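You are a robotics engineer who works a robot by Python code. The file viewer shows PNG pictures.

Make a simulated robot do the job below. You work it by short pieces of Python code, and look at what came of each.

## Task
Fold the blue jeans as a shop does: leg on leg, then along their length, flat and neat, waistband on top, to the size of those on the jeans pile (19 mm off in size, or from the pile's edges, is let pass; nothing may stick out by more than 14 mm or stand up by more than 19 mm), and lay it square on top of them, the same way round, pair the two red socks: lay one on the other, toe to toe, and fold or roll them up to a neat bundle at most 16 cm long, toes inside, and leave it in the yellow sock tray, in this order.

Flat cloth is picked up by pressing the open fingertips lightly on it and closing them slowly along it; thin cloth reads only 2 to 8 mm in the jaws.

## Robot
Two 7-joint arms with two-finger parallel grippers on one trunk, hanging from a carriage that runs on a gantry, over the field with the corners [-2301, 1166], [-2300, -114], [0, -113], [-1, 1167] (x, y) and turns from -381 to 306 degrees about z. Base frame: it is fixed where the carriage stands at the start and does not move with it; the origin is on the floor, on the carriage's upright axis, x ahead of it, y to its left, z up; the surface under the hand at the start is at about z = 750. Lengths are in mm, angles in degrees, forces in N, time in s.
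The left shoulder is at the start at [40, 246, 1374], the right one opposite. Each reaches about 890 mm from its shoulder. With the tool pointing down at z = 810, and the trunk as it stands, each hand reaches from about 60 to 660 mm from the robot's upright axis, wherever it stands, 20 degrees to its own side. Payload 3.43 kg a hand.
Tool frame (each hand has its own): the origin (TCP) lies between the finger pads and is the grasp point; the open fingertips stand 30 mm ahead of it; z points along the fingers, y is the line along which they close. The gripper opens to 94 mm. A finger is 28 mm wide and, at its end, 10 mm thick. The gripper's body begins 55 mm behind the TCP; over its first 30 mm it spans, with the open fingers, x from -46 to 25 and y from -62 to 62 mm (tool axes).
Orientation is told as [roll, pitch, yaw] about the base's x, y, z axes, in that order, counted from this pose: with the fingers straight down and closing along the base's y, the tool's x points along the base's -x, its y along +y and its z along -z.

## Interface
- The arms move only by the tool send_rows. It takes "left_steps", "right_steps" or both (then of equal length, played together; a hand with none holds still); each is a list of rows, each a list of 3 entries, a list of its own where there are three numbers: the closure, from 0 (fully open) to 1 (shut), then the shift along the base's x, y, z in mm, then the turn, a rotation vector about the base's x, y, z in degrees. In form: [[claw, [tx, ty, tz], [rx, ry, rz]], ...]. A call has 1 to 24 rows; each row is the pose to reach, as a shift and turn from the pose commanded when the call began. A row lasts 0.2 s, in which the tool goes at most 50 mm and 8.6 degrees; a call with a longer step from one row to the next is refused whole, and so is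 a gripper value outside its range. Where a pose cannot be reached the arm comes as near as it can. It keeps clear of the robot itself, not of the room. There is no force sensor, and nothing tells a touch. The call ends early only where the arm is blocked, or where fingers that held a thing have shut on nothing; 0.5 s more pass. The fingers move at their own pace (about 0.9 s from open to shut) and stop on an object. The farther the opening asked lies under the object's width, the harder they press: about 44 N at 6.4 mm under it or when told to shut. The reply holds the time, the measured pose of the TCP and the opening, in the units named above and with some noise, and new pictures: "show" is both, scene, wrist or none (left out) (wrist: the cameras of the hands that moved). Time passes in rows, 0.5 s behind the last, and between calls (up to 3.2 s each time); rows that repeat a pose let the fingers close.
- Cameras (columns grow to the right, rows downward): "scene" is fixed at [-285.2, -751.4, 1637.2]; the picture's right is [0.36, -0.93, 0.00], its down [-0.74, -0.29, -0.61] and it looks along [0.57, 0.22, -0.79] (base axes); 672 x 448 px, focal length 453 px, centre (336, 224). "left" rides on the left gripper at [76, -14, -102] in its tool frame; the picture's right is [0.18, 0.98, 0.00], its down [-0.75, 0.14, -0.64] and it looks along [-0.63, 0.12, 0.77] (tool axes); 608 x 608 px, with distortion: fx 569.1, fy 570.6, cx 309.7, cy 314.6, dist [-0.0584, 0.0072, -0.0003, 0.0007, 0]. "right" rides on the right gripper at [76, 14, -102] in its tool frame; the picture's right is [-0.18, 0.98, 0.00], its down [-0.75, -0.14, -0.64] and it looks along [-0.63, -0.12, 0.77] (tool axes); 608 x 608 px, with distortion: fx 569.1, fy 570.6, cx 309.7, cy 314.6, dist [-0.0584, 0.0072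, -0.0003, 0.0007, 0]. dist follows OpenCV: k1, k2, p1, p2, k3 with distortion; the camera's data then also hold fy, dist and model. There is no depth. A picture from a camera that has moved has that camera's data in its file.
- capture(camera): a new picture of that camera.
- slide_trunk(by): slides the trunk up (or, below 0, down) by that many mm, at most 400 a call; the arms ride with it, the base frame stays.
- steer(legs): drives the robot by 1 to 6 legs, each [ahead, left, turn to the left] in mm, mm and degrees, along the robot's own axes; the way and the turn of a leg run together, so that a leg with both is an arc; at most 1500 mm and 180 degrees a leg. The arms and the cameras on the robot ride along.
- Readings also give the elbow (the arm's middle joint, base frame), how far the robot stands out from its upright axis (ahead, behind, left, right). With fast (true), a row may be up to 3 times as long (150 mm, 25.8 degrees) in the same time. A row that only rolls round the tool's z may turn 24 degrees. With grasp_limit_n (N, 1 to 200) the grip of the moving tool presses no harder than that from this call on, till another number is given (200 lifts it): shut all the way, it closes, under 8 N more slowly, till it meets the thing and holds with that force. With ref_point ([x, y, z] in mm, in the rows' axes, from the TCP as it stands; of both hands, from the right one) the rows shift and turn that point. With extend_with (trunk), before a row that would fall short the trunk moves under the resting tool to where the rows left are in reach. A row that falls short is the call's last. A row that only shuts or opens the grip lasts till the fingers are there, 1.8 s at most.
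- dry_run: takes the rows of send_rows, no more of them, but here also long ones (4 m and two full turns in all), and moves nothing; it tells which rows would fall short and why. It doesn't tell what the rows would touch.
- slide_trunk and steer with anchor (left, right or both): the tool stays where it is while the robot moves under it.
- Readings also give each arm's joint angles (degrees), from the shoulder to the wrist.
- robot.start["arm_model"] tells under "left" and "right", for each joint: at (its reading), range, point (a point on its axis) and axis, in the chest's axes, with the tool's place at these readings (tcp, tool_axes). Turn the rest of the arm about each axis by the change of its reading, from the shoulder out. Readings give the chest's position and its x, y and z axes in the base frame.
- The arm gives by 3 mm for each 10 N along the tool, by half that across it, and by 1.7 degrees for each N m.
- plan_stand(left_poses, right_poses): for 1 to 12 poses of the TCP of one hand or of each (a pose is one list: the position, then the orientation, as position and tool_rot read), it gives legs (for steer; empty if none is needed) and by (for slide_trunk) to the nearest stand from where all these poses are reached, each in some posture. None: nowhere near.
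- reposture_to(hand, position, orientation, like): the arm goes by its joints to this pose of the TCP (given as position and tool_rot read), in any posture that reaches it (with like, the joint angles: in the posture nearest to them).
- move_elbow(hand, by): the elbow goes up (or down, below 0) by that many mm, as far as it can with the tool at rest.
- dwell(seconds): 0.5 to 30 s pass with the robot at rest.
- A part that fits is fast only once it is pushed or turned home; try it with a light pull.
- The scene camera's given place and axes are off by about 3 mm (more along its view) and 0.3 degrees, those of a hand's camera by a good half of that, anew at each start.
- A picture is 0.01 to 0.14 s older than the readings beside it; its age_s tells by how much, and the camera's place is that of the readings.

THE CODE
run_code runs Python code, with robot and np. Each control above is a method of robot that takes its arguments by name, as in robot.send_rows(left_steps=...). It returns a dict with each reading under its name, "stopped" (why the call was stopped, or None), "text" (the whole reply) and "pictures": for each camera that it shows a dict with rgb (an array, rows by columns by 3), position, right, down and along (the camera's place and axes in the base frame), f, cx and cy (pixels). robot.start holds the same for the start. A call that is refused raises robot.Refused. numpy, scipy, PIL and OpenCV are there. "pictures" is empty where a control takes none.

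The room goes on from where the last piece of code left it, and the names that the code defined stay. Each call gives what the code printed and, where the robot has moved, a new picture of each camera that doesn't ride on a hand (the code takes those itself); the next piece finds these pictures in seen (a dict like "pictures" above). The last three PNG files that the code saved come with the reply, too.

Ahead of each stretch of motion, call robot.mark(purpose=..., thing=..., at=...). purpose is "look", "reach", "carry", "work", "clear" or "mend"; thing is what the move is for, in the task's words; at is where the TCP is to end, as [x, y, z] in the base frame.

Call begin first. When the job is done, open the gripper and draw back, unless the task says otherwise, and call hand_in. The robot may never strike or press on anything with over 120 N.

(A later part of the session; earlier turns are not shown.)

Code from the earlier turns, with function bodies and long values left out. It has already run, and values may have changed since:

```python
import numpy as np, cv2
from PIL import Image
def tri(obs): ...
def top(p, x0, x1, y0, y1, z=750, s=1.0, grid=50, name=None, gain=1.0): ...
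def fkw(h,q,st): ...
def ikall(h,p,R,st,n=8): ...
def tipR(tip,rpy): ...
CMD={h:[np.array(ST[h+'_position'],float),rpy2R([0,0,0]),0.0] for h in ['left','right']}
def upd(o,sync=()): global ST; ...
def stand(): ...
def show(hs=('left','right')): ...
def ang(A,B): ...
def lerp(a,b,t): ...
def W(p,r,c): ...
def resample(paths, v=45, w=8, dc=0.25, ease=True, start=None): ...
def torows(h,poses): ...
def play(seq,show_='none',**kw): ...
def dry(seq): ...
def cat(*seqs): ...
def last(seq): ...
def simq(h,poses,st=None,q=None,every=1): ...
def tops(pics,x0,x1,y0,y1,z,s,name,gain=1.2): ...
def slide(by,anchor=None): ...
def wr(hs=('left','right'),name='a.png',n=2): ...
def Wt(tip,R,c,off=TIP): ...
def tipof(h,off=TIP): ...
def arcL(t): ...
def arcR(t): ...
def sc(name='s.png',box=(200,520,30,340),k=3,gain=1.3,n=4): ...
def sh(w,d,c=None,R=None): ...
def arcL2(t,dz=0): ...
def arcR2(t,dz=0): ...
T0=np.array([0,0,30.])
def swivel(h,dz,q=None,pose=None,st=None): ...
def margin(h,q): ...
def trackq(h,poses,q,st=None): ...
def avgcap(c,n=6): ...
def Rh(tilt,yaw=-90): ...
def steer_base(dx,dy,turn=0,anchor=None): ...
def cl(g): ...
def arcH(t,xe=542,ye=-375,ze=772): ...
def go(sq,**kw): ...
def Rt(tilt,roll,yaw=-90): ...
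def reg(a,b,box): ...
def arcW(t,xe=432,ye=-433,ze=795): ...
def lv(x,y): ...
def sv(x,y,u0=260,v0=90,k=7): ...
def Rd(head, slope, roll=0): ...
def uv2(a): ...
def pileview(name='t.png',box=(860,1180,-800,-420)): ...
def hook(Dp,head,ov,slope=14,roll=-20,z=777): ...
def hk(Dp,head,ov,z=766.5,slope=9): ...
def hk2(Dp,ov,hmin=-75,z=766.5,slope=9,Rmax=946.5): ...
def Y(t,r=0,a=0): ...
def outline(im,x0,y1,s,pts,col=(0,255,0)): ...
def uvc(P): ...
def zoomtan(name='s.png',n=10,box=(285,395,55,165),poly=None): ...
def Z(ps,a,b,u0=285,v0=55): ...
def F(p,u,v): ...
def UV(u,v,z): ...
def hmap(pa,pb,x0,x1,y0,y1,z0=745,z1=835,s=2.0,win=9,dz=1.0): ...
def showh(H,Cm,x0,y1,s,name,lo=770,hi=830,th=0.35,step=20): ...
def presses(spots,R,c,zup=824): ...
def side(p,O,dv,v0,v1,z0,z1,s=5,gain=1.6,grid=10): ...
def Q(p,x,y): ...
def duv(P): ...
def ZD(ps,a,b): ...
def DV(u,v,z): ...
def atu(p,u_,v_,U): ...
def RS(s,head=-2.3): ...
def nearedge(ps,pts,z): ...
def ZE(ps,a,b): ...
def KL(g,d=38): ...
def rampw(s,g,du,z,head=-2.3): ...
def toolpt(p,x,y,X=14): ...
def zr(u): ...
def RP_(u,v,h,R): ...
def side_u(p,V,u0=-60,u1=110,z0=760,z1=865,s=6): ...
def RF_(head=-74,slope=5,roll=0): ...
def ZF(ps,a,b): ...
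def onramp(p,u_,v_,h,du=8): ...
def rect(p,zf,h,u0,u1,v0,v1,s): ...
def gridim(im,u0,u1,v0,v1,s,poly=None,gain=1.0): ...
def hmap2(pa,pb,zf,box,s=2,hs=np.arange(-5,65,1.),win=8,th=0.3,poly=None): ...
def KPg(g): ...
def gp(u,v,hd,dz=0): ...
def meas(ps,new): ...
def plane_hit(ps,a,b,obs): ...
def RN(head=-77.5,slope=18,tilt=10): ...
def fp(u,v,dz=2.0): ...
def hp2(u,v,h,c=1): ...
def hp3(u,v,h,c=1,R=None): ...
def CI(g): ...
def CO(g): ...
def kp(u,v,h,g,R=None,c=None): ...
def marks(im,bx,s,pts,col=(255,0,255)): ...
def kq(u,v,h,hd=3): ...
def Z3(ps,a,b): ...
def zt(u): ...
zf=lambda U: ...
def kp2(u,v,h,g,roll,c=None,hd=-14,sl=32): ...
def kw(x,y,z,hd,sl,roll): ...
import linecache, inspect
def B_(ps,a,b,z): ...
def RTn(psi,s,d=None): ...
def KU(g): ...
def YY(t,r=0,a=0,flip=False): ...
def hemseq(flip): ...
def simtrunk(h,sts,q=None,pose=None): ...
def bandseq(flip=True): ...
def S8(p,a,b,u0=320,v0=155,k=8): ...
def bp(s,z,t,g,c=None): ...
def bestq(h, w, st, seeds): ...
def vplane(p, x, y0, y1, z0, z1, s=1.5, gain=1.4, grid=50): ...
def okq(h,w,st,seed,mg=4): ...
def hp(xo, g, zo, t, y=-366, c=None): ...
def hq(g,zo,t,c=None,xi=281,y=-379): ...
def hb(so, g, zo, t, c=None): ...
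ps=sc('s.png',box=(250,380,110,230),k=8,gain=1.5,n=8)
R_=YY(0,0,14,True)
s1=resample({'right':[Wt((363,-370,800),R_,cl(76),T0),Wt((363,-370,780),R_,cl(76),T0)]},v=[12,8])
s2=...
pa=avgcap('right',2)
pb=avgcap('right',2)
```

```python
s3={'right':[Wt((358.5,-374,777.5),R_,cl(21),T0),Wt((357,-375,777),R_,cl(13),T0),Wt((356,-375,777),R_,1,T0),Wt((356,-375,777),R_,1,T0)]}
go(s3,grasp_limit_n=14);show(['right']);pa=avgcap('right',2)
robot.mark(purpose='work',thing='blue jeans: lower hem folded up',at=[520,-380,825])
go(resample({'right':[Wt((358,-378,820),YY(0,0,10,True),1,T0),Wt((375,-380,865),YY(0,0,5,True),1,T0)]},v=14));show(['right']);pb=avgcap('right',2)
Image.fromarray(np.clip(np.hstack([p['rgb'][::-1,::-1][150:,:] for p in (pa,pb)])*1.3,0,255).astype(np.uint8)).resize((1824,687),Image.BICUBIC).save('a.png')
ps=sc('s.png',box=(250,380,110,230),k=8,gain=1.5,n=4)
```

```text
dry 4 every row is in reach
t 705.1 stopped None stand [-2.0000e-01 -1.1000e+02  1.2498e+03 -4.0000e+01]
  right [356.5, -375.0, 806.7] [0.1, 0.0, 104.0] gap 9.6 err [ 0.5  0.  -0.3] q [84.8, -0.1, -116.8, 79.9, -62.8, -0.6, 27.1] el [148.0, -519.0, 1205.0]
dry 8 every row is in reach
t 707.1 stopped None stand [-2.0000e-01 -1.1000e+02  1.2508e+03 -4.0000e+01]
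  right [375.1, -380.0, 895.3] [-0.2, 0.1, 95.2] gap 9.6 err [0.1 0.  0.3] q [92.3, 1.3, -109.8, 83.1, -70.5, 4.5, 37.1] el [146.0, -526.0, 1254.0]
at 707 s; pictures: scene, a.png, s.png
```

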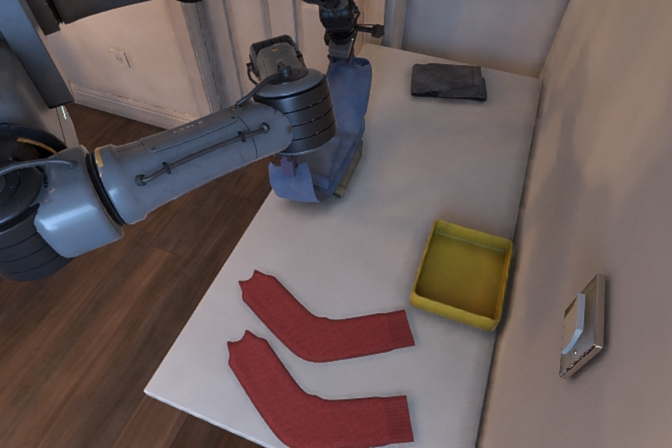

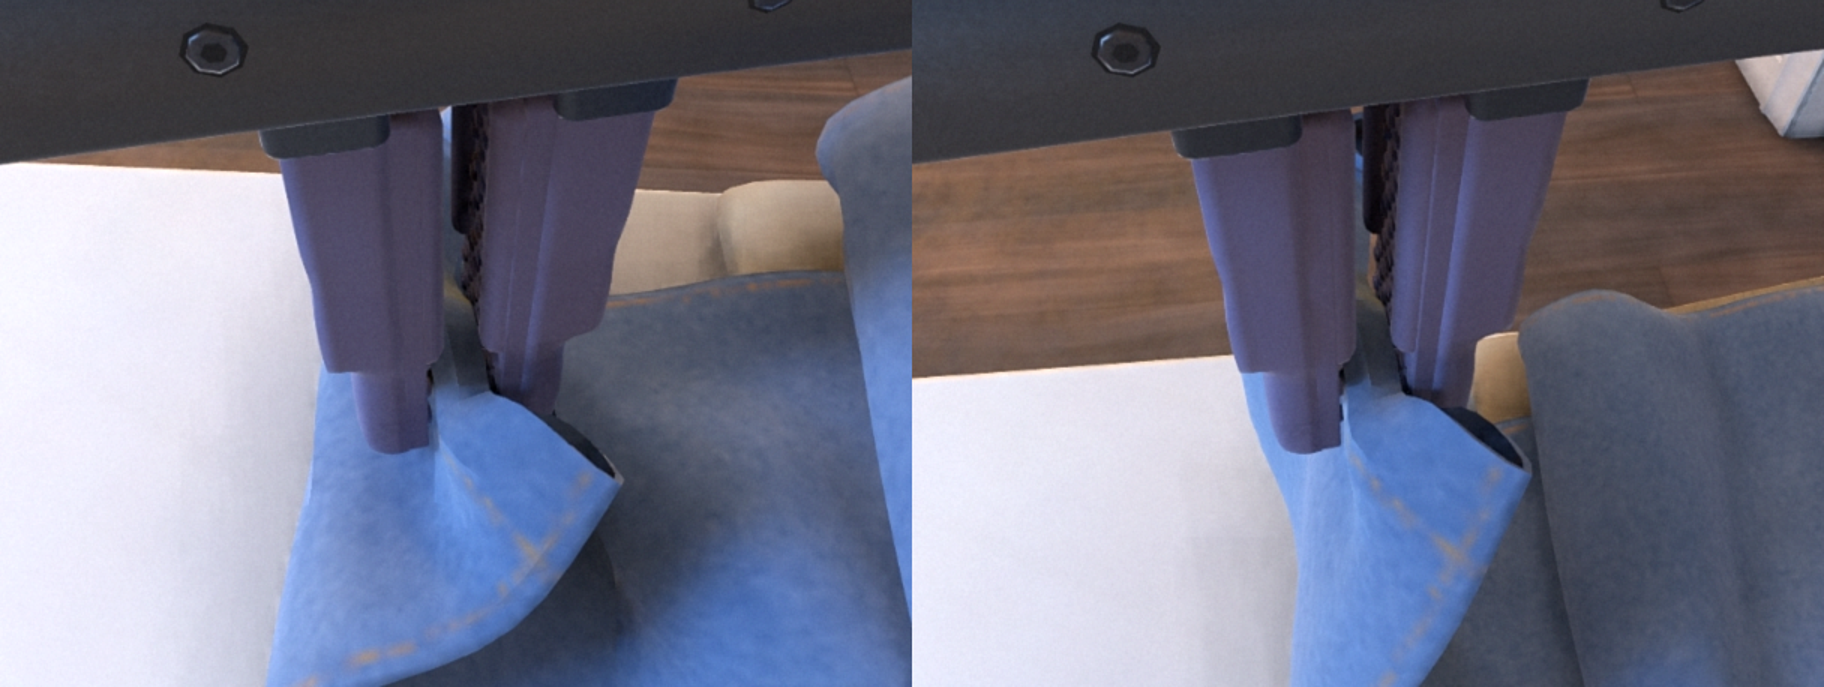

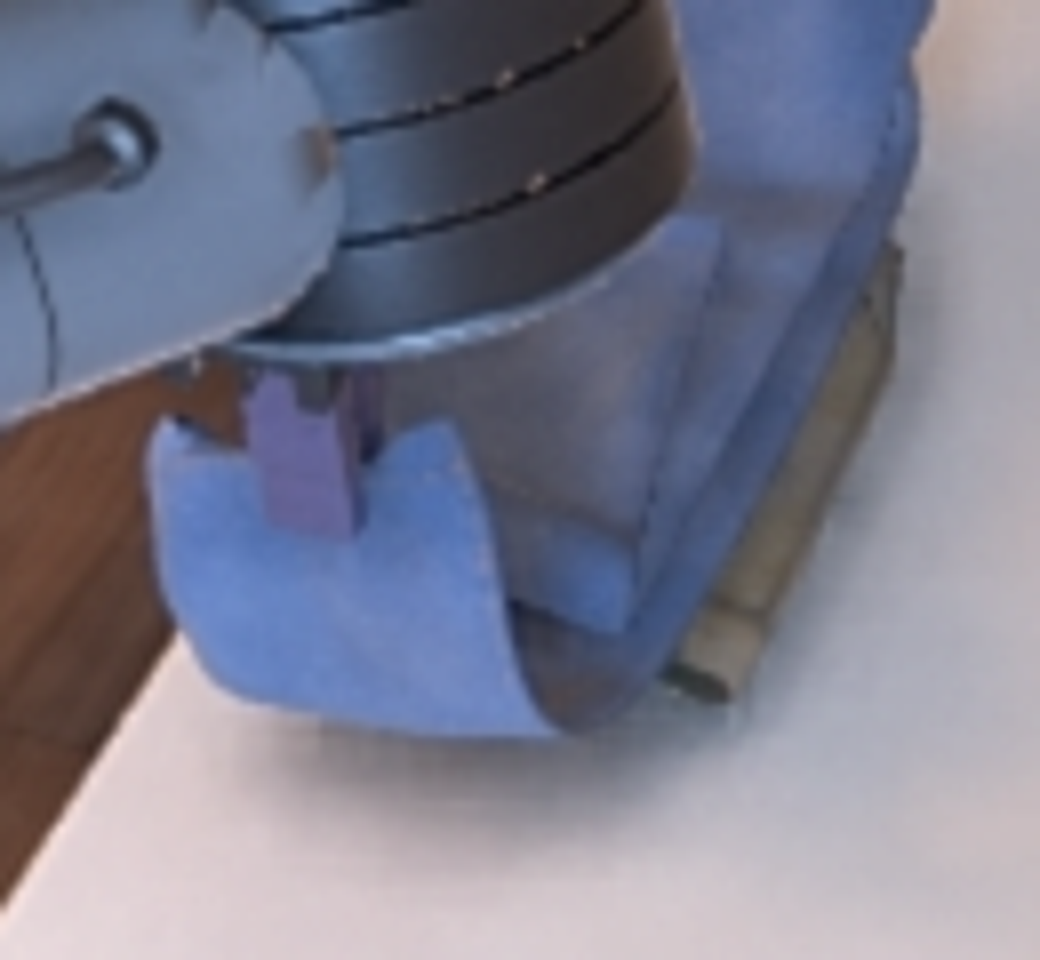

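```python
arc=[Wt((410,-380,882),YY(1,0,3,True),1,T0),Wt((450,-380,874),YY(3,0,3,True),1,T0),Wt((485,-379,845),YY(7,0,3,True),1,T0),Wt((506,-378,812),YY(11,0,3,True),1,T0)]
go(resample({'right':arc},v=15));show(['right']);pb=avgcap('right',3)
Image.fromarray(np.clip(pb['rgb'][::-1,::-1]*1.3,0,255).astype(np.uint8)).resize((900,900),Image.BICUBIC).save('a.png')
ps=sc('s.png',box=(250,380,110,230),k=8,gain=1.5,n=8)
top(ps,340,680,-520,-280,z=790,s=4,gain=1.5,name='t.png');
```

```text
dry 12 every row is in reach
t 710.3 stopped None stand [-2.0000e-01 -1.1000e+02  1.2508e+03 -4.0000e+01]
  right [500.4, -377.8, 841.0] [-11.0, 0.1, 93.1] gap 9.6 err [ 0.1  0.5 -0.4] q [83.7, -14.6, -115.6, 48.0, -57.6, 6.5, 24.7] el [188.0, -442.0, 1202.0]
at 710 s; pictures: scene, a.png, s.png, t.png
```

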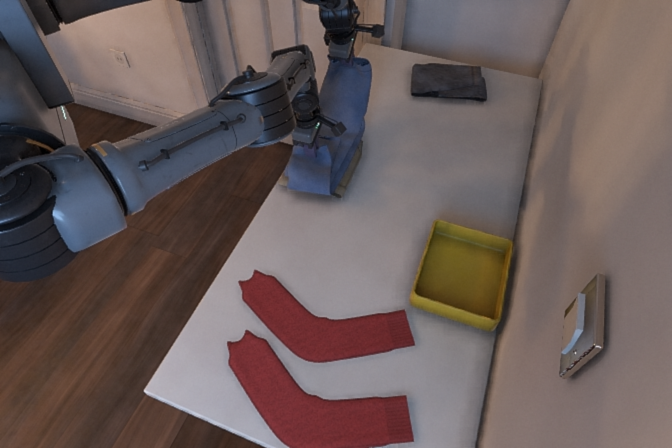

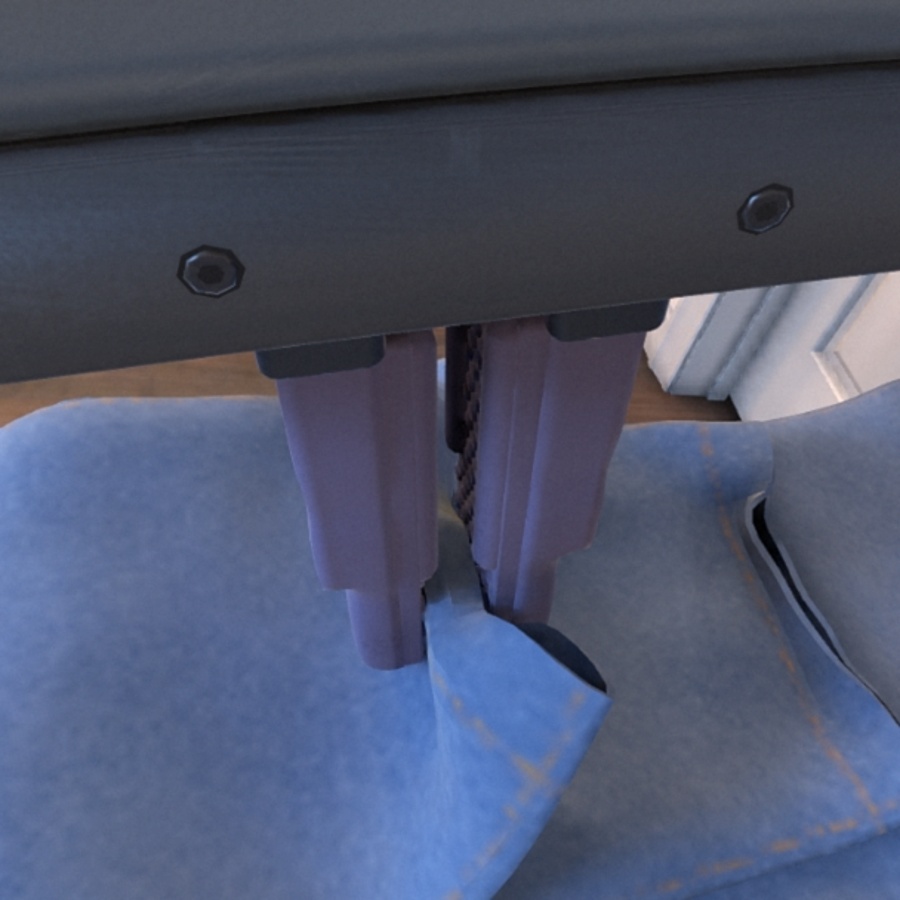

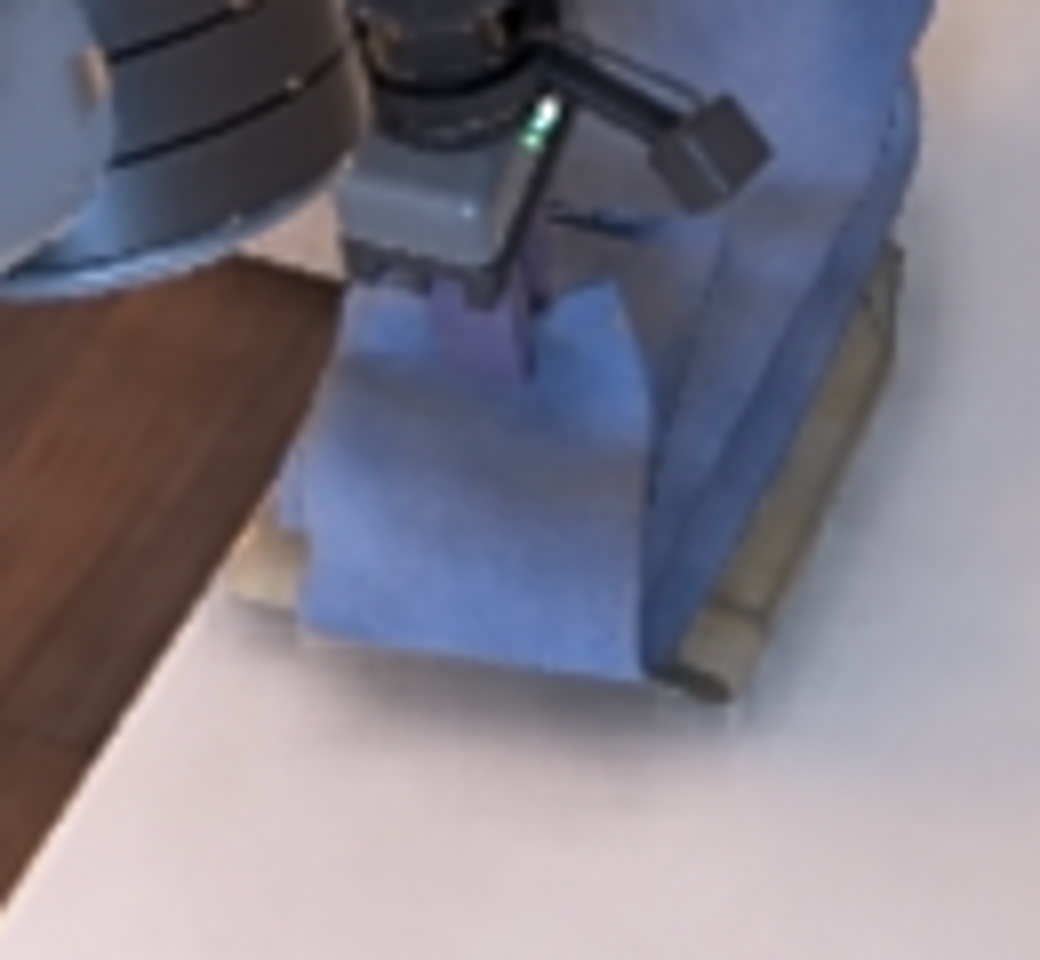

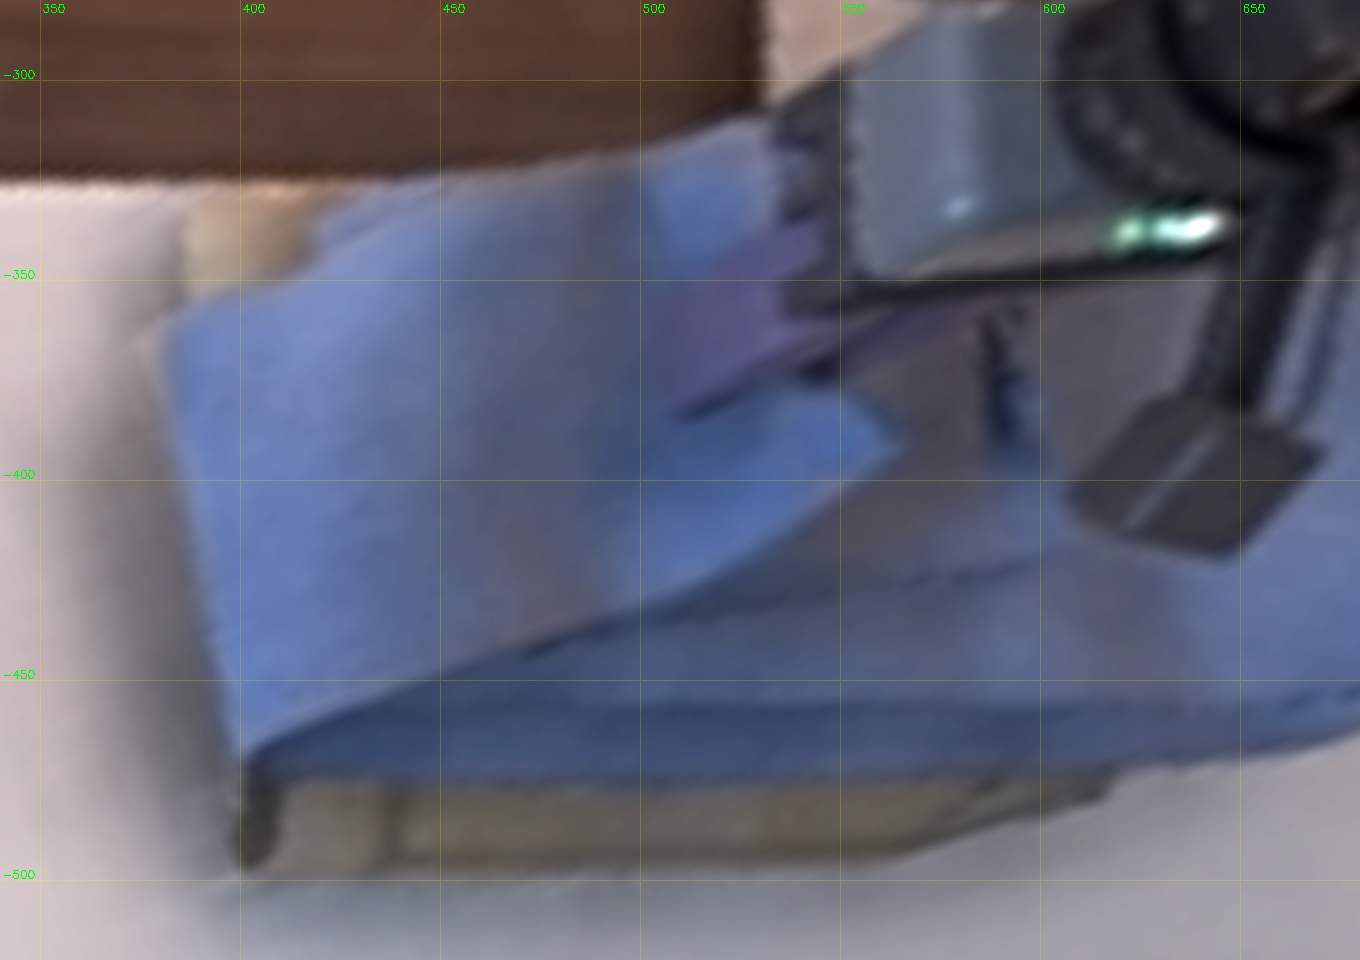

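```python
go(resample({'right':[Wt((520,-384,805),YY(13,0,-3,True),1,T0),Wt((534,-388,797),YY(16,0,-8,True),1,T0)]},v=8,w=4));show(['right']);pb=avgcap('right',3)
Image.fromarray(np.clip(pb['rgb'][::-1,::-1]*1.3,0,255).astype(np.uint8)).resize((900,900),Image.BICUBIC).save('a.png')
ps=sc('s.png',box=(250,380,110,230),k=8,gain=1.5,n=8)
top(ps,340,680,-520,-280,z=788,s=4,gain=1.5,name='t.png');
```

```text
dry 5 every row is in reach
t 711.9 stopped None stand [-2.0000e-01 -1.1000e+02  1.2508e+03 -4.0000e+01]
  right [525.7, -386.9, 826.4] [-16.2, 0.0, 82.1] gap 9.6 err [-0.1 -0.1  0.6] q [79.9, -16.7, -114.8, 41.2, -54.0, 1.4, 31.1] el [189.0, -428.0, 1183.0]
at 712 s; pictures: scene, a.png, s.png, t.png
```

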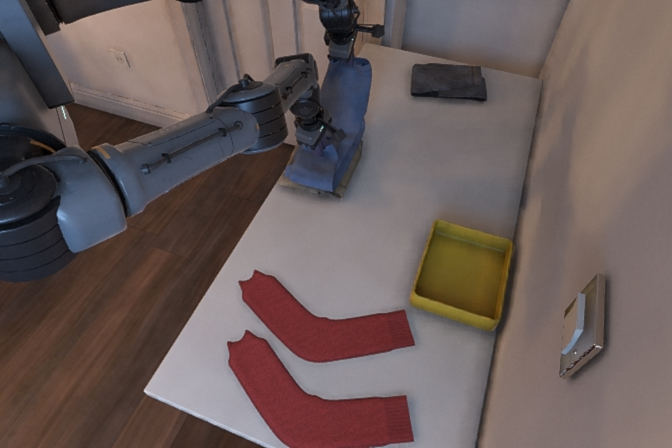

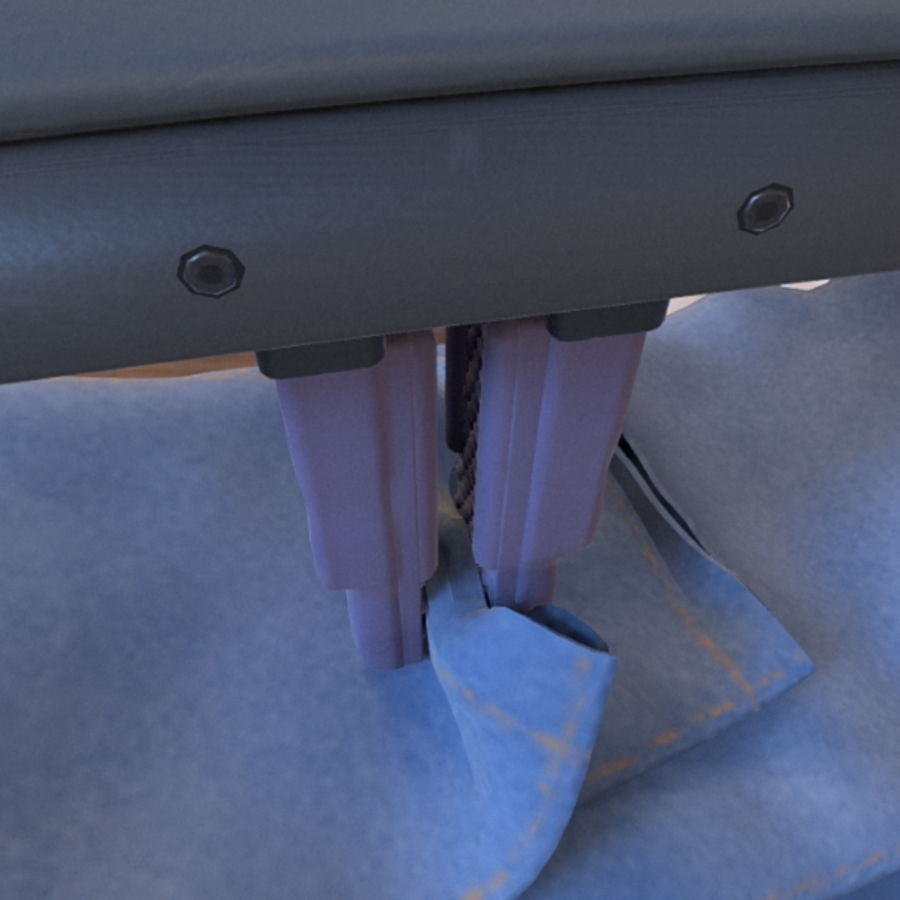

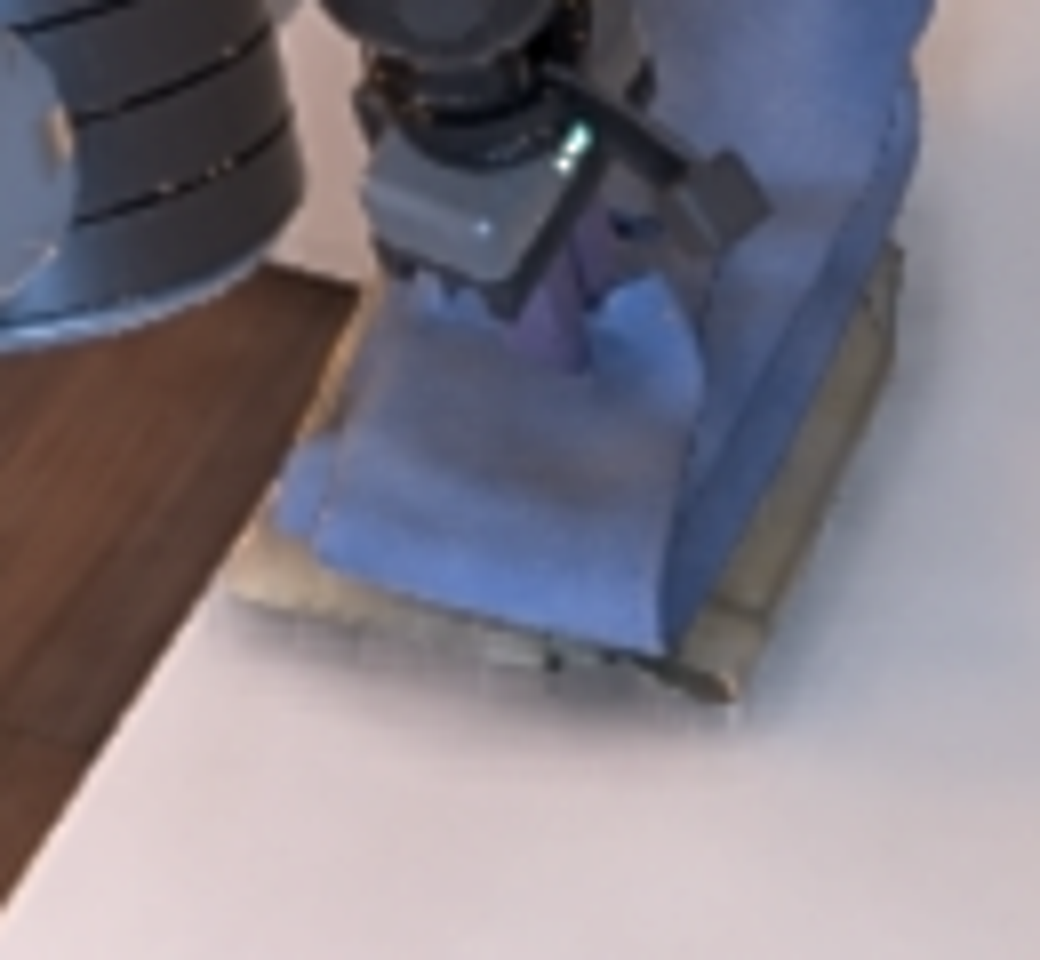

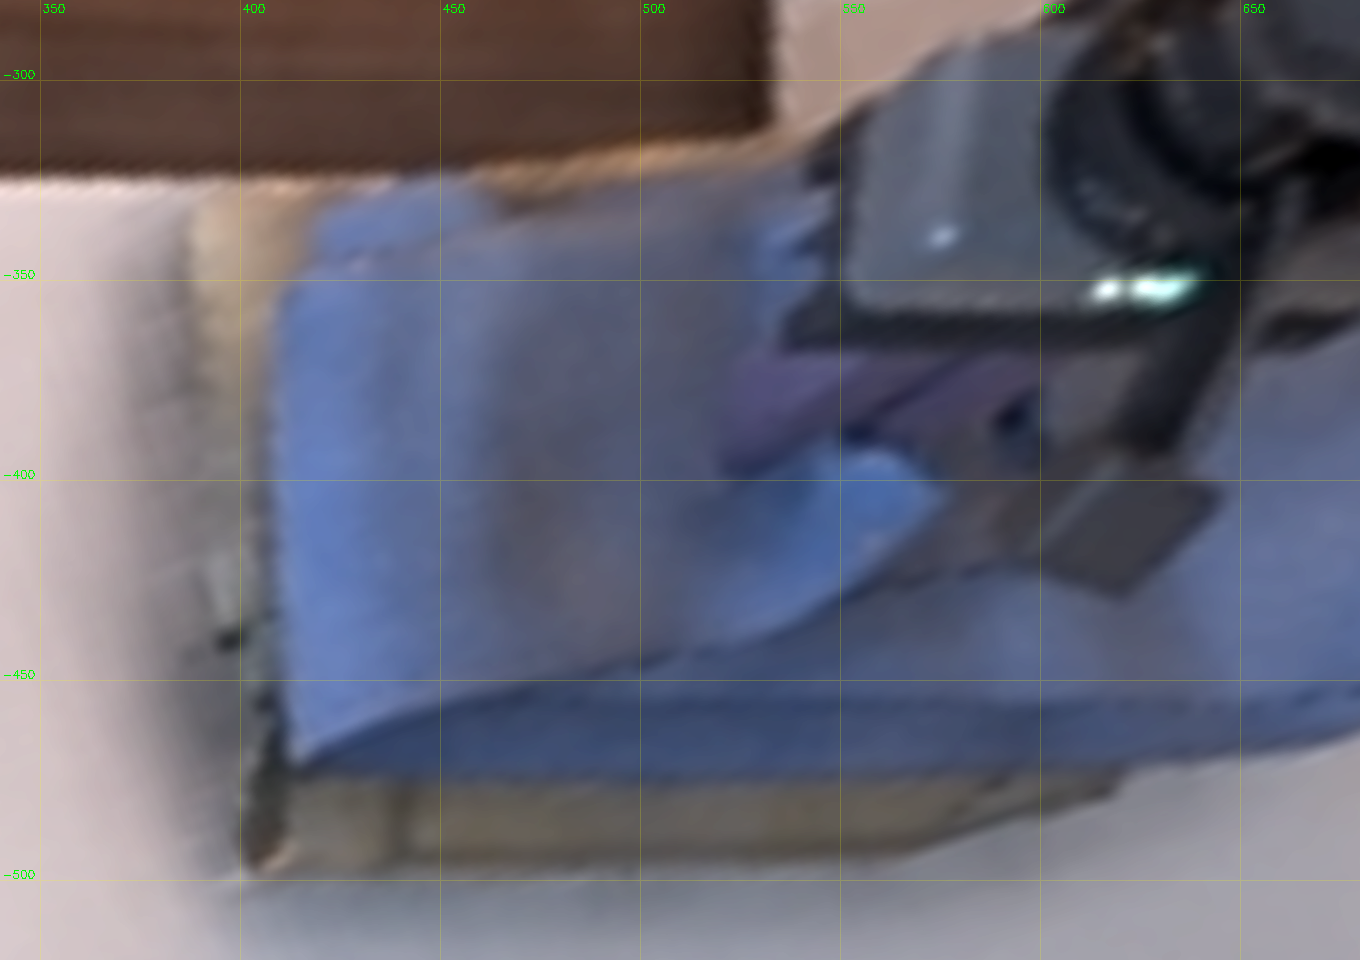

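```python
def hf(xo,g,zo,t,y=-388,a=-8,c=None):
    r=np.radians(t);d=np.array([np.cos(np.radians(a)),np.sin(np.radians(a)),0])
    return Wt(np.array([xo,y,zo])+d*g/2*np.cos(r)+[0,0,g/2*np.sin(r)],YY(t,0,a,True),cl(g) if c is None else c,T0)
robot.mark(purpose='clear',thing='blue jeans',at=[530,-385,870])
s1=resample({'right':[hf(529,9.6,791,18,c=1.0),hf(528,22,790.5,19),hf(528,52,790.5,22)]},v=6,dc=0.1,ease=False)
go(s1,grasp_limit_n=200);show(['right']);pa=avgcap('right',3)
go(resample({'right':[hf(528,56,825,22,-392,-4)]},v=14));pb=avgcap('right',3)
Image.fromarray(np.clip(np.hstack([p['rgb'][::-1,::-1][150:,:] for p in (pa,pb)])*1.3,0,255).astype(np.uint8)).resize((1824,687),Image.BICUBIC).save('a.png')
ps=sc('s.png',box=(250,380,110,230),k=8,gain=1.5,n=8)
```

```text
dry 7 every row is in reach
t 713.7 stopped None stand [-2.0000e-01 -1.1000e+02  1.2508e+03 -4.0000e+01]
  right [540.4, -390.4, 828.7] [-21.8, 0.0, 82.1] gap 52.1 err [-0.3 -0.6  0.6] q [79.8, -14.4, -114.2, 44.7, -48.9, -3.5, 31.4] el [185.0, -440.0, 1181.0]
dry 4 every row is in reach
at 715 s; pictures: scene, a.png, s.png
```

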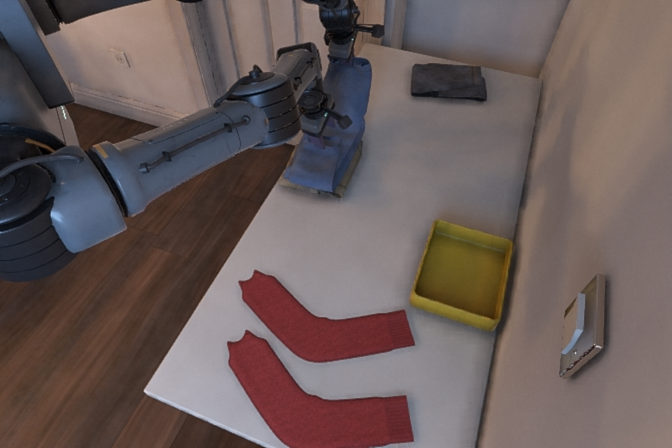

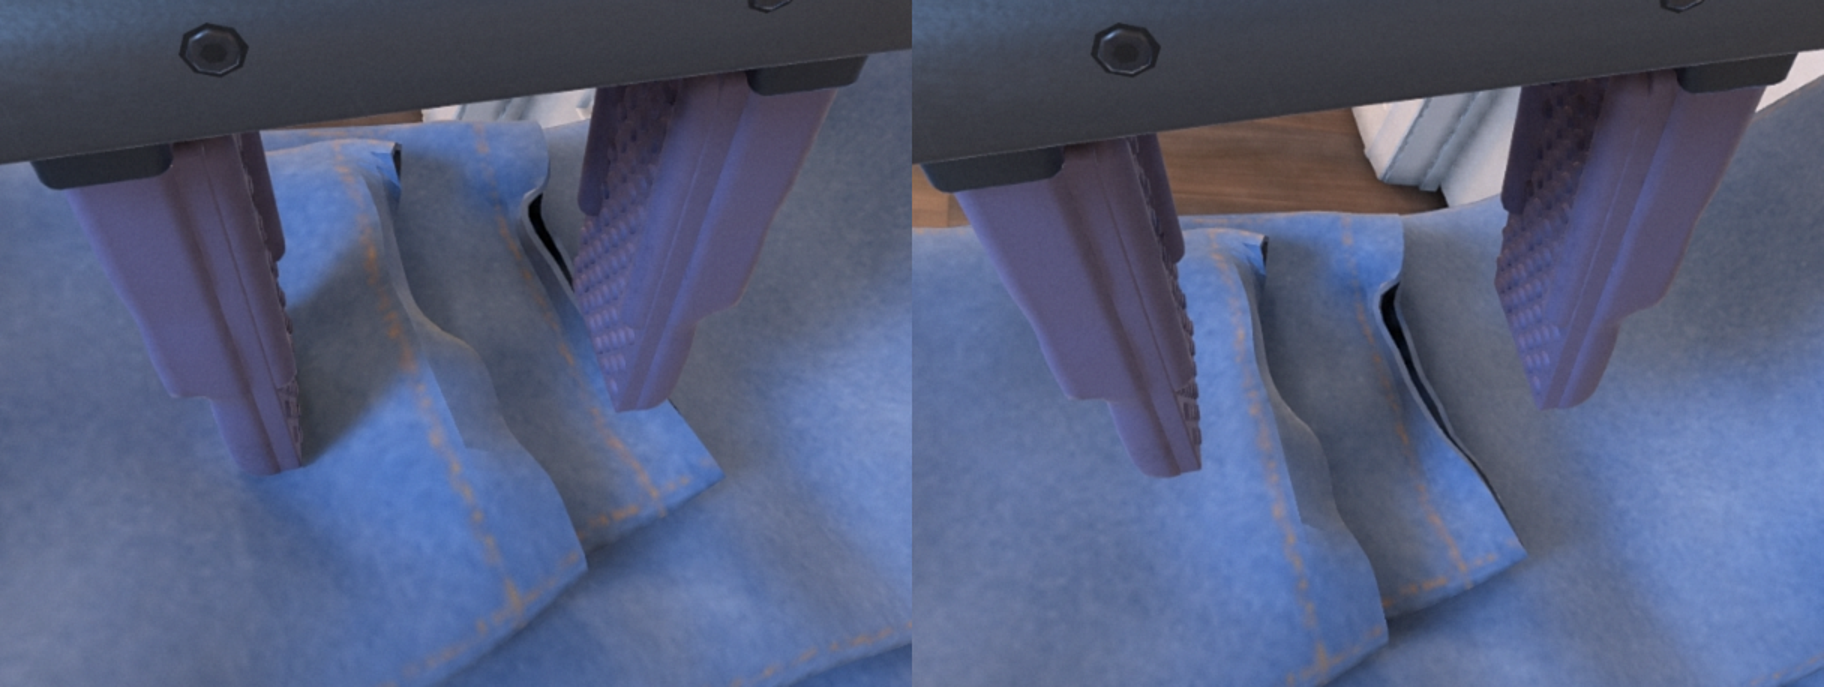

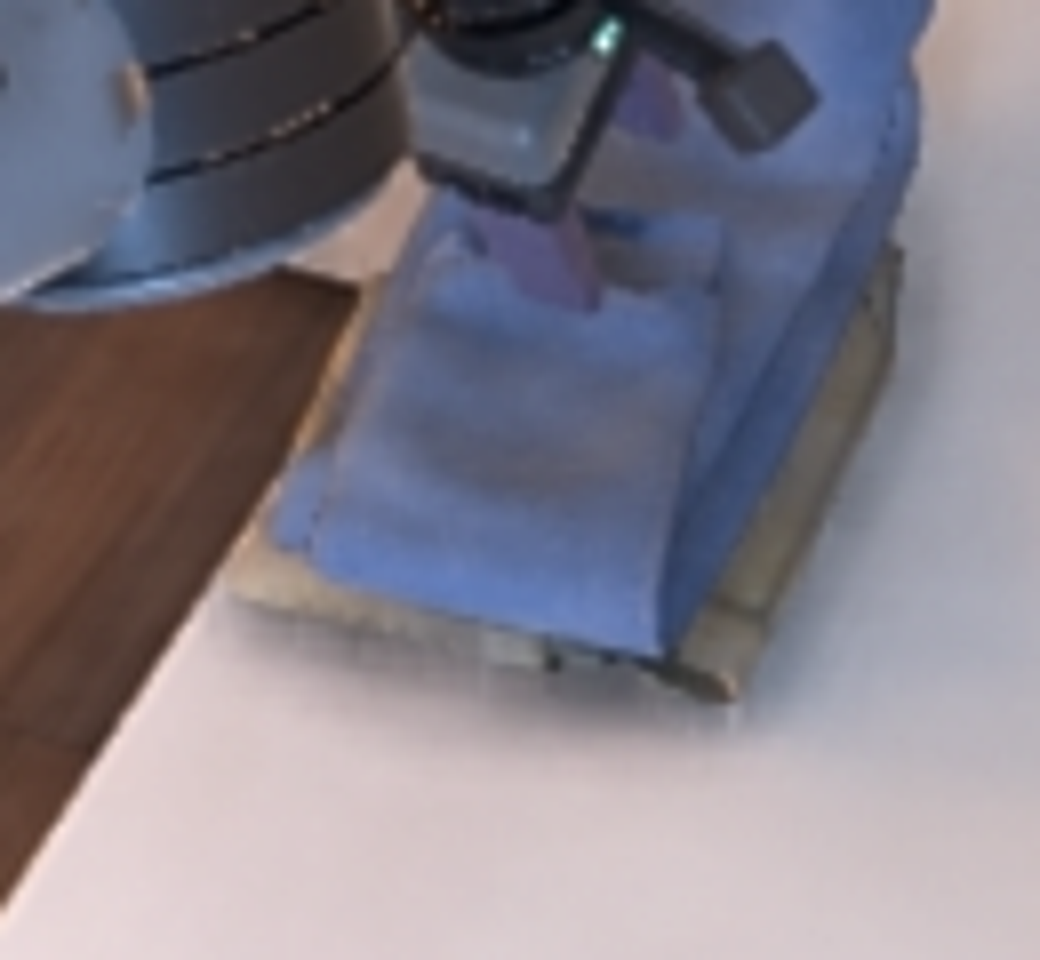

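```python
show()
print(tipof('right',T0),tipof('left',T0))
H,Cm=hmap(pa,pb,470,640,-440,-300,z0=770,z1=825,s=3.0,win=9)
im=cv2.applyColorMap((np.clip((H-775)/40,0,1)*255).astype(np.uint8),cv2.COLORMAP_JET)[...,::-1].copy();im[Cm<0.3]=40
im=cv2.resize(im,None,fx=2,fy=2,interpolation=cv2.INTER_NEAREST)
for r in range(15,H.shape[0],30):
    for c in range(15,H.shape[1],30):
        if Cm[r,c]>0.3: cv2.putText(im,str(int(H[r,c])),(c*2-14,r*2+4),0,.45,(0,0,0),2);cv2.putText(im,str(int(H[r,c])),(c*2-14,r*2+4),0,.45,(255,255,255),1)
Image.fromarray(np.hstack([im,top(pb,470,640,-440,-300,z=792,s=6,gain=1.4)])).save('h.png')
top(ps,340,680,-520,-280,z=788,s=4,gain=1.5,name='t.png');
```

```text
t 715.3 stopped None stand [-2.0000e-01 -1.0990e+02  1.2509e+03 -4.0000e+01]
  left [728.4, -388.4, 965.8] [-30.1, -0.2, 93.5] gap 5.9 err [ 0.2  0.  -0.3] q [92.5, 7.5, -116.1, 35.9, -68.5, -7.0, -105.0] el [460.0, -153.0, 1252.0]
  right [543.0, -392.9, 863.6] [-21.9, 0.0, 86.1] gap 56.1 err [0.3 0.1 0.3] q [84.6, -12.4, -114.1, 49.6, -49.8, -0.5, 30.7] el [184.0, -454.0, 1208.0]
[ 554.16372141 -393.66106617  835.76491238] [ 743.41172866 -387.39107578  939.84561551]
at 715 s; pictures: t.png
```

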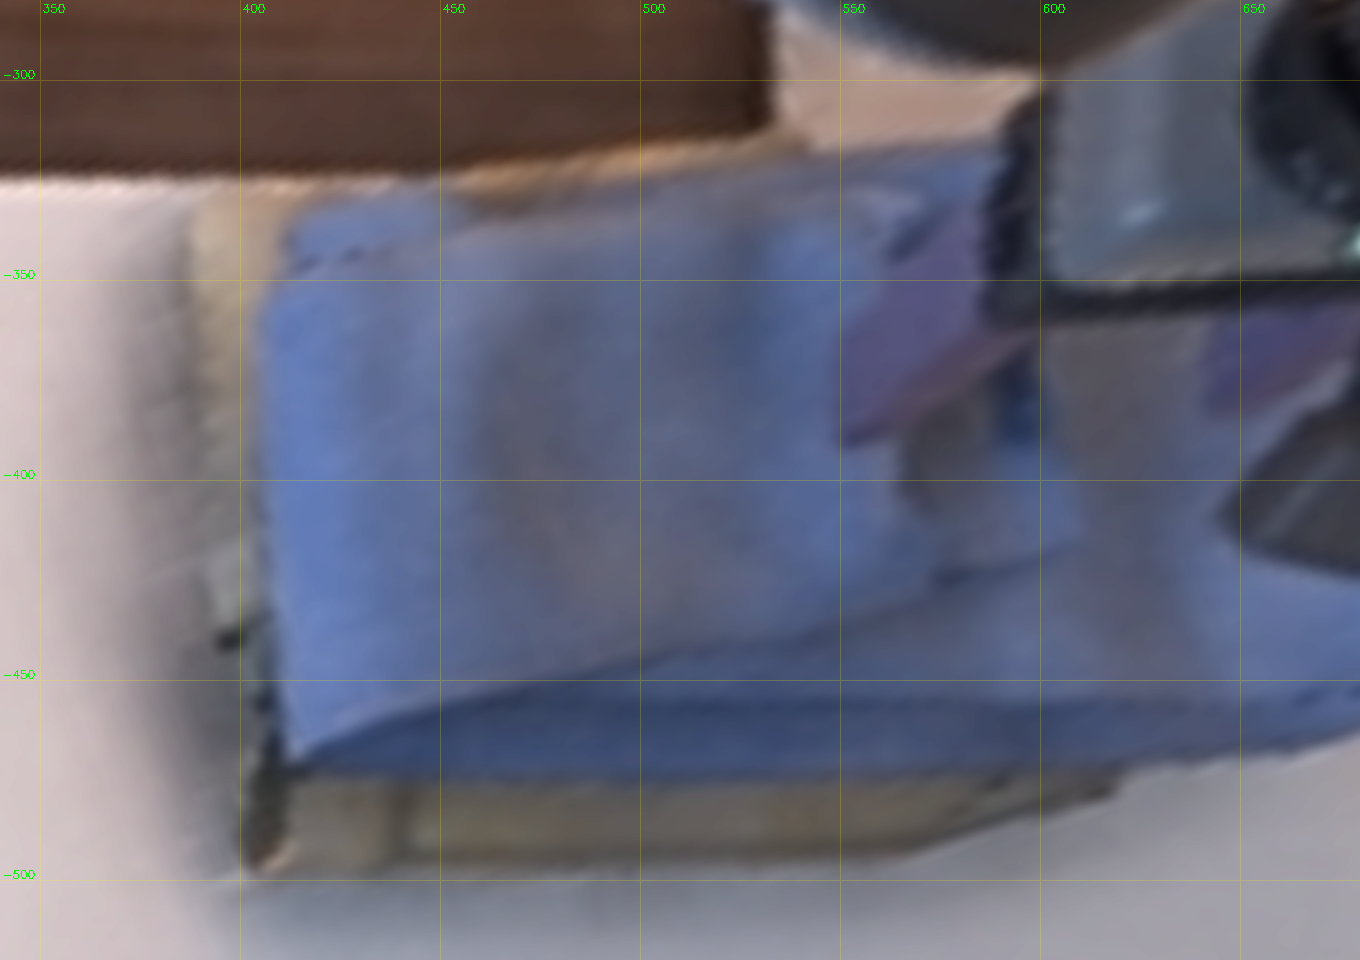

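```python
def hview(pa,pb,x0,x1,y0,y1,z0=770,z1=825,s=3.0,win=9,zt=792,name='a.png',th=0.3,lo=775,hi=815,gain=1.4):
    H,Cm=hmap(pa,pb,x0,x1,y0,y1,z0=z0,z1=z1,s=s,win=win)
    im=cv2.applyColorMap((np.clip((H-lo)/(hi-lo),0,1)*255).astype(np.uint8),cv2.COLORMAP_JET)[...,::-1].copy();im[Cm<th]=40
    k=max(1,int(round(900/H.shape[1])));im=cv2.resize(im,None,fx=k,fy=k,interpolation=cv2.INTER_NEAREST);stp=int(np.ceil(50/k/s/5)*5*s)
    for r in range(stp//2,H.shape[0],stp):
        for c in range(stp//2,H.shape[1],stp):
            if Cm[r,c]>th: cv2.putText(im,str(int(H[r,c])),(c*k-14,r*k+4),0,.45,(0,0,0),2);cv2.putText(im,str(int(H[r,c])),(c*k-14,r*k+4),0,.45,(255,255,255),1)
    t=top(pb,x0,x1,y0,y1,z=zt,s=s*k,gain=gain);h=min(t.shape[0],im.shape[0])
    Image.fromarray(np.hstack([im[:h],t[:h]])).save(name);return H,Cm
H,Cm=hview(pa,pb,470,640,-440,-300)
ks=sorted([int(k[4:]) for k in linecache.cache if k.startswith('code') and k[4:].isdigit()])
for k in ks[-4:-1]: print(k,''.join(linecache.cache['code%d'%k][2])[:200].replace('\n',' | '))
```

```text
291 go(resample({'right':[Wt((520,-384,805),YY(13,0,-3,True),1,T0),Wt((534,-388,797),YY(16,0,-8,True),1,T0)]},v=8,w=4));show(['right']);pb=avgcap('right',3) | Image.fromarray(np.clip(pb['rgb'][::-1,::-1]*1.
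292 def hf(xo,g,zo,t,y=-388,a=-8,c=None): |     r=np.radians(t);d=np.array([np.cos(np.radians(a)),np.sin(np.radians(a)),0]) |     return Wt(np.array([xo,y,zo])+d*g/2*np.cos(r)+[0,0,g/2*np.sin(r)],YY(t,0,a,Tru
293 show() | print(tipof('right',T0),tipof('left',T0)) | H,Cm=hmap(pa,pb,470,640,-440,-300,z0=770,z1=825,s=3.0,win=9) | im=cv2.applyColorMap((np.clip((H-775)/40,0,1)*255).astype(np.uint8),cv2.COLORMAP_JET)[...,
at 715 s; pictures: none, as the robot has not moved
```

```python
im=Image.open('a.png');print(im.size);im.resize((1700,int(1700*im.size[1]/im.size[0]))).save('b.png')
```

```text
(2040, 840)
at 715 s; pictures: b.png
```

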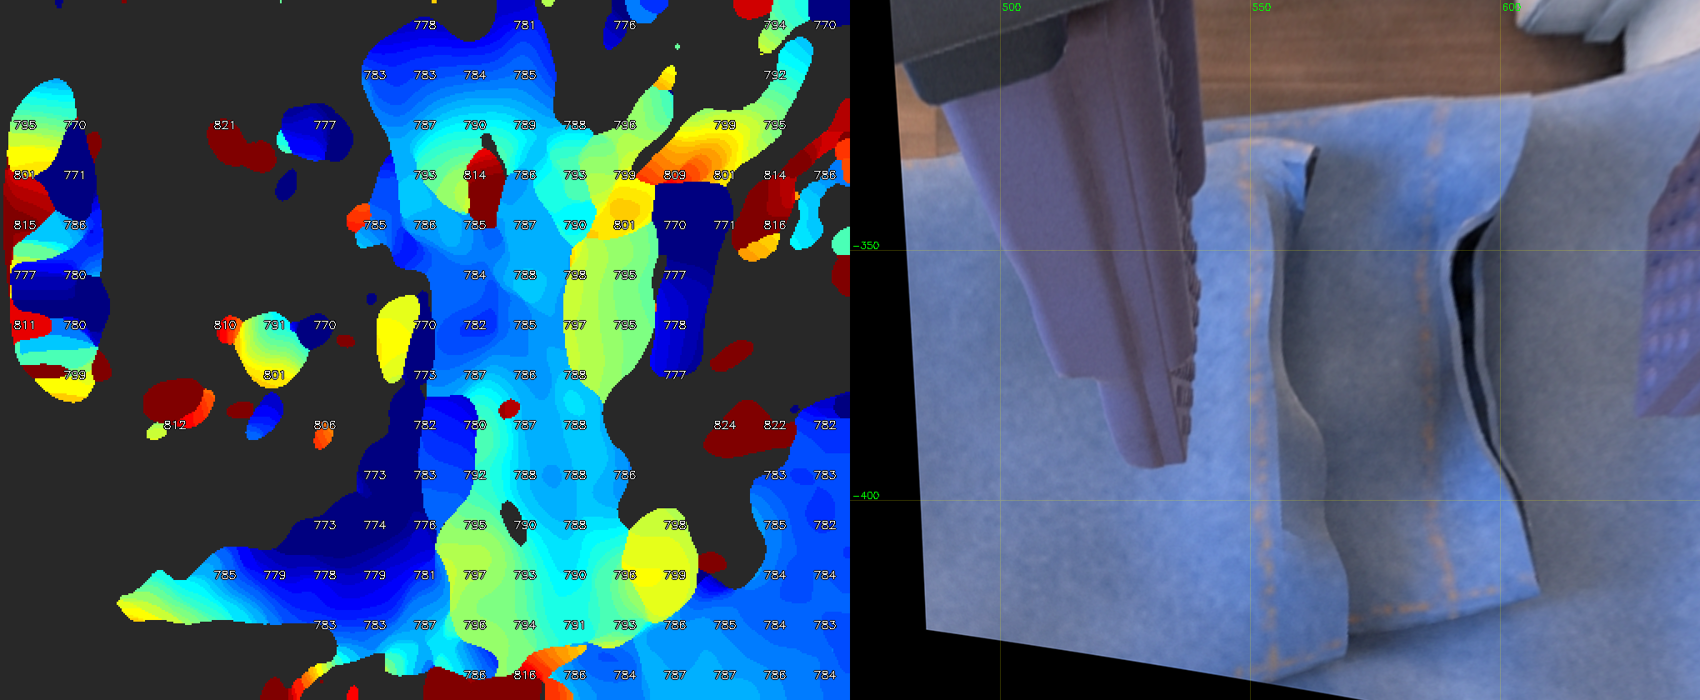

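```python
def press(h,spots,zup=818,c=1.0,hold=1):
    # spots: (x,y,z,R)
    wps=[];vs=[]
    for x,y,z,R in spots:
        wps+=[Wt((x,y,zup),R,c,T0),Wt((x,y,z+12),R,c,T0),Wt((x,y,z),R,c,T0),Wt((x,y,z-0.4),R,c,T0),Wt((x,y,zup-4),R,c,T0)]
        vs+=[30,20,8,0.4/hold,25]
    return wps,vs
robot.mark(purpose='work',thing='blue jeans: press the hems and the knee fold',at=[415,-440,811])
Ra=YY(18,0,0,True);Rb=YY(2,0,0,True)
wps,vs=press('right',[(562,-391,784,Ra),(562,-358,784,Ra),(418,-345,781,Rb),(416,-376,781,Rb),(416,-407,781,Rb),(418,-438,781,Rb)])
sq=resample({'right':wps+[Wt((415,-430,850),Rb,1,T0)]},v=vs+[25],dc=0.2)
print(len(sq['right']));go(sq,grasp_limit_n=200);show(['right'])
pa=avgcap('right',3);Image.fromarray(np.clip(pa['rgb'][::-1,::-1]*1.3,0,255).astype(np.uint8)).resize((900,900),Image.BICUBIC).save('a.png')
```

```text
45
dry 45 every row is in reach
t 726.5 stopped None stand [-2.0000e-01 -1.1000e+02  1.2487e+03 -4.0000e+01]
  right [413.6, -430.7, 880.0] [-2.2, 0.0, 89.8] gap 0.0 err [-0.4 -0.7  0. ] q [86.1, 1.7, -103.9, 68.3, -73.6, 0.5, 27.5] el [145.0, -526.0, 1218.0]
at 726 s; pictures: scene, a.png
```

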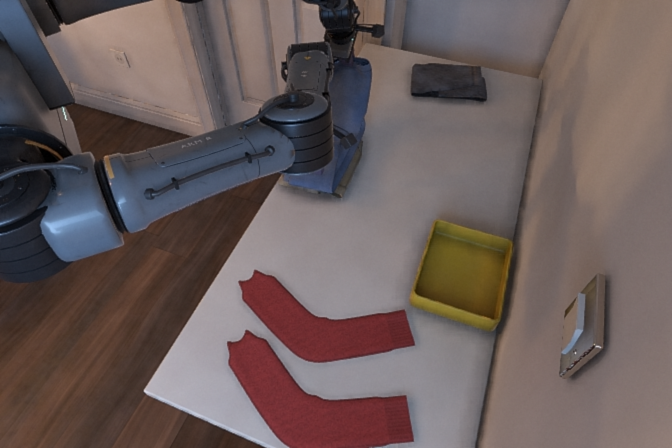

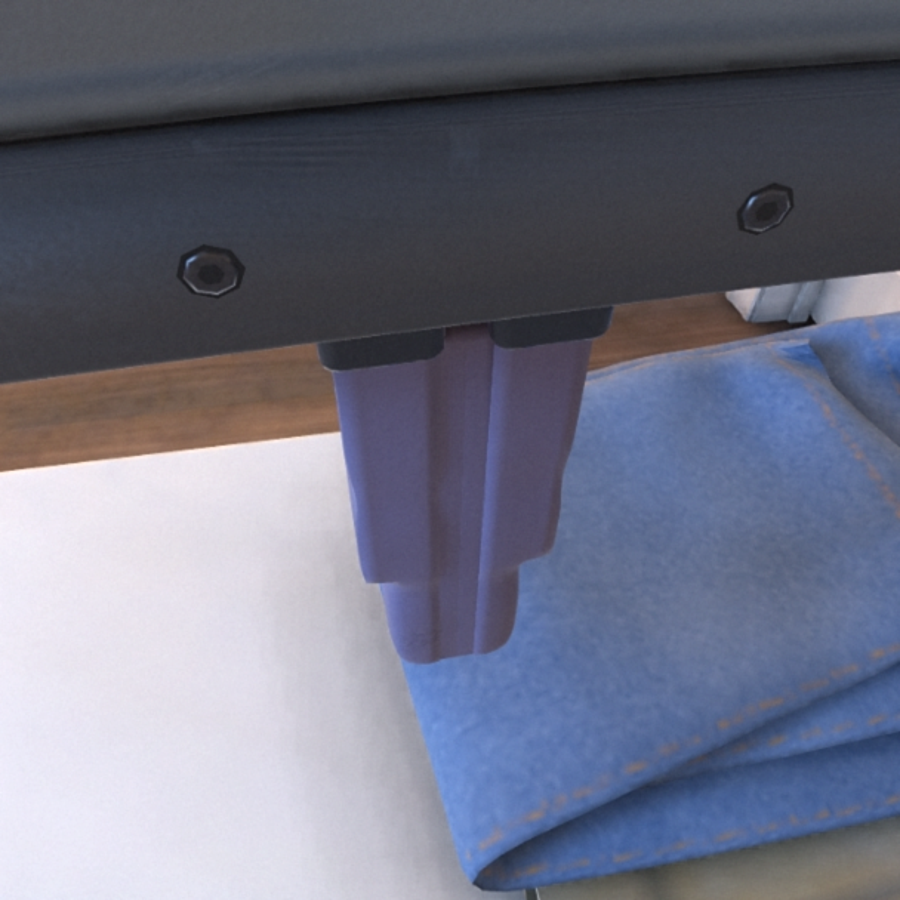

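```python
robot.mark(purpose='clear',thing='blue jeans',at=[100,-620,910])
go(resample({'right':[Wt((330,-490,865),YY(8,0,-15,True),0.6,T0),W((100,-620,915),(0,0,15),0)]},v=42,w=8))
steer_base(0,0,-30,anchor='left');CMD['left'][2]=1.0;show()
ps=sc('s.png',box=(250,400,40,230),k=6,gain=1.5,n=10)
top(ps,340,760,-520,-280,z=788,s=4,gain=1.5,name='t.png');
pl=avgcap('left',3);Image.fromarray(pl['rgb'][::-1,::-1]).save('a.png')
```

```text
dry 12 every row is in reach
steer None None
t 734.4 stopped None stand [-2.0000e-01 -1.1010e+02  1.2514e+03 -6.9900e+01]
  left [728.9, -387.5, 965.5] [-29.9, -0.2, 93.4] gap 6.5 err [0. 0. 0.] q [102.6, 64.3, -116.8, 83.5, -76.7, -22.8, -87.7] el [579.0, -123.0, 1275.0]
  right [-167.6, -601.6, 914.7] [0.0, -0.1, -14.9] gap 93.9 err [0. 0. 0.] q [94.7, 62.4, -109.3, 116.2, -75.4, -4.6, 87.7] el [-424.0, -503.0, 1256.0]
at 734 s; pictures: scene, s.png, t.png, a.png
```

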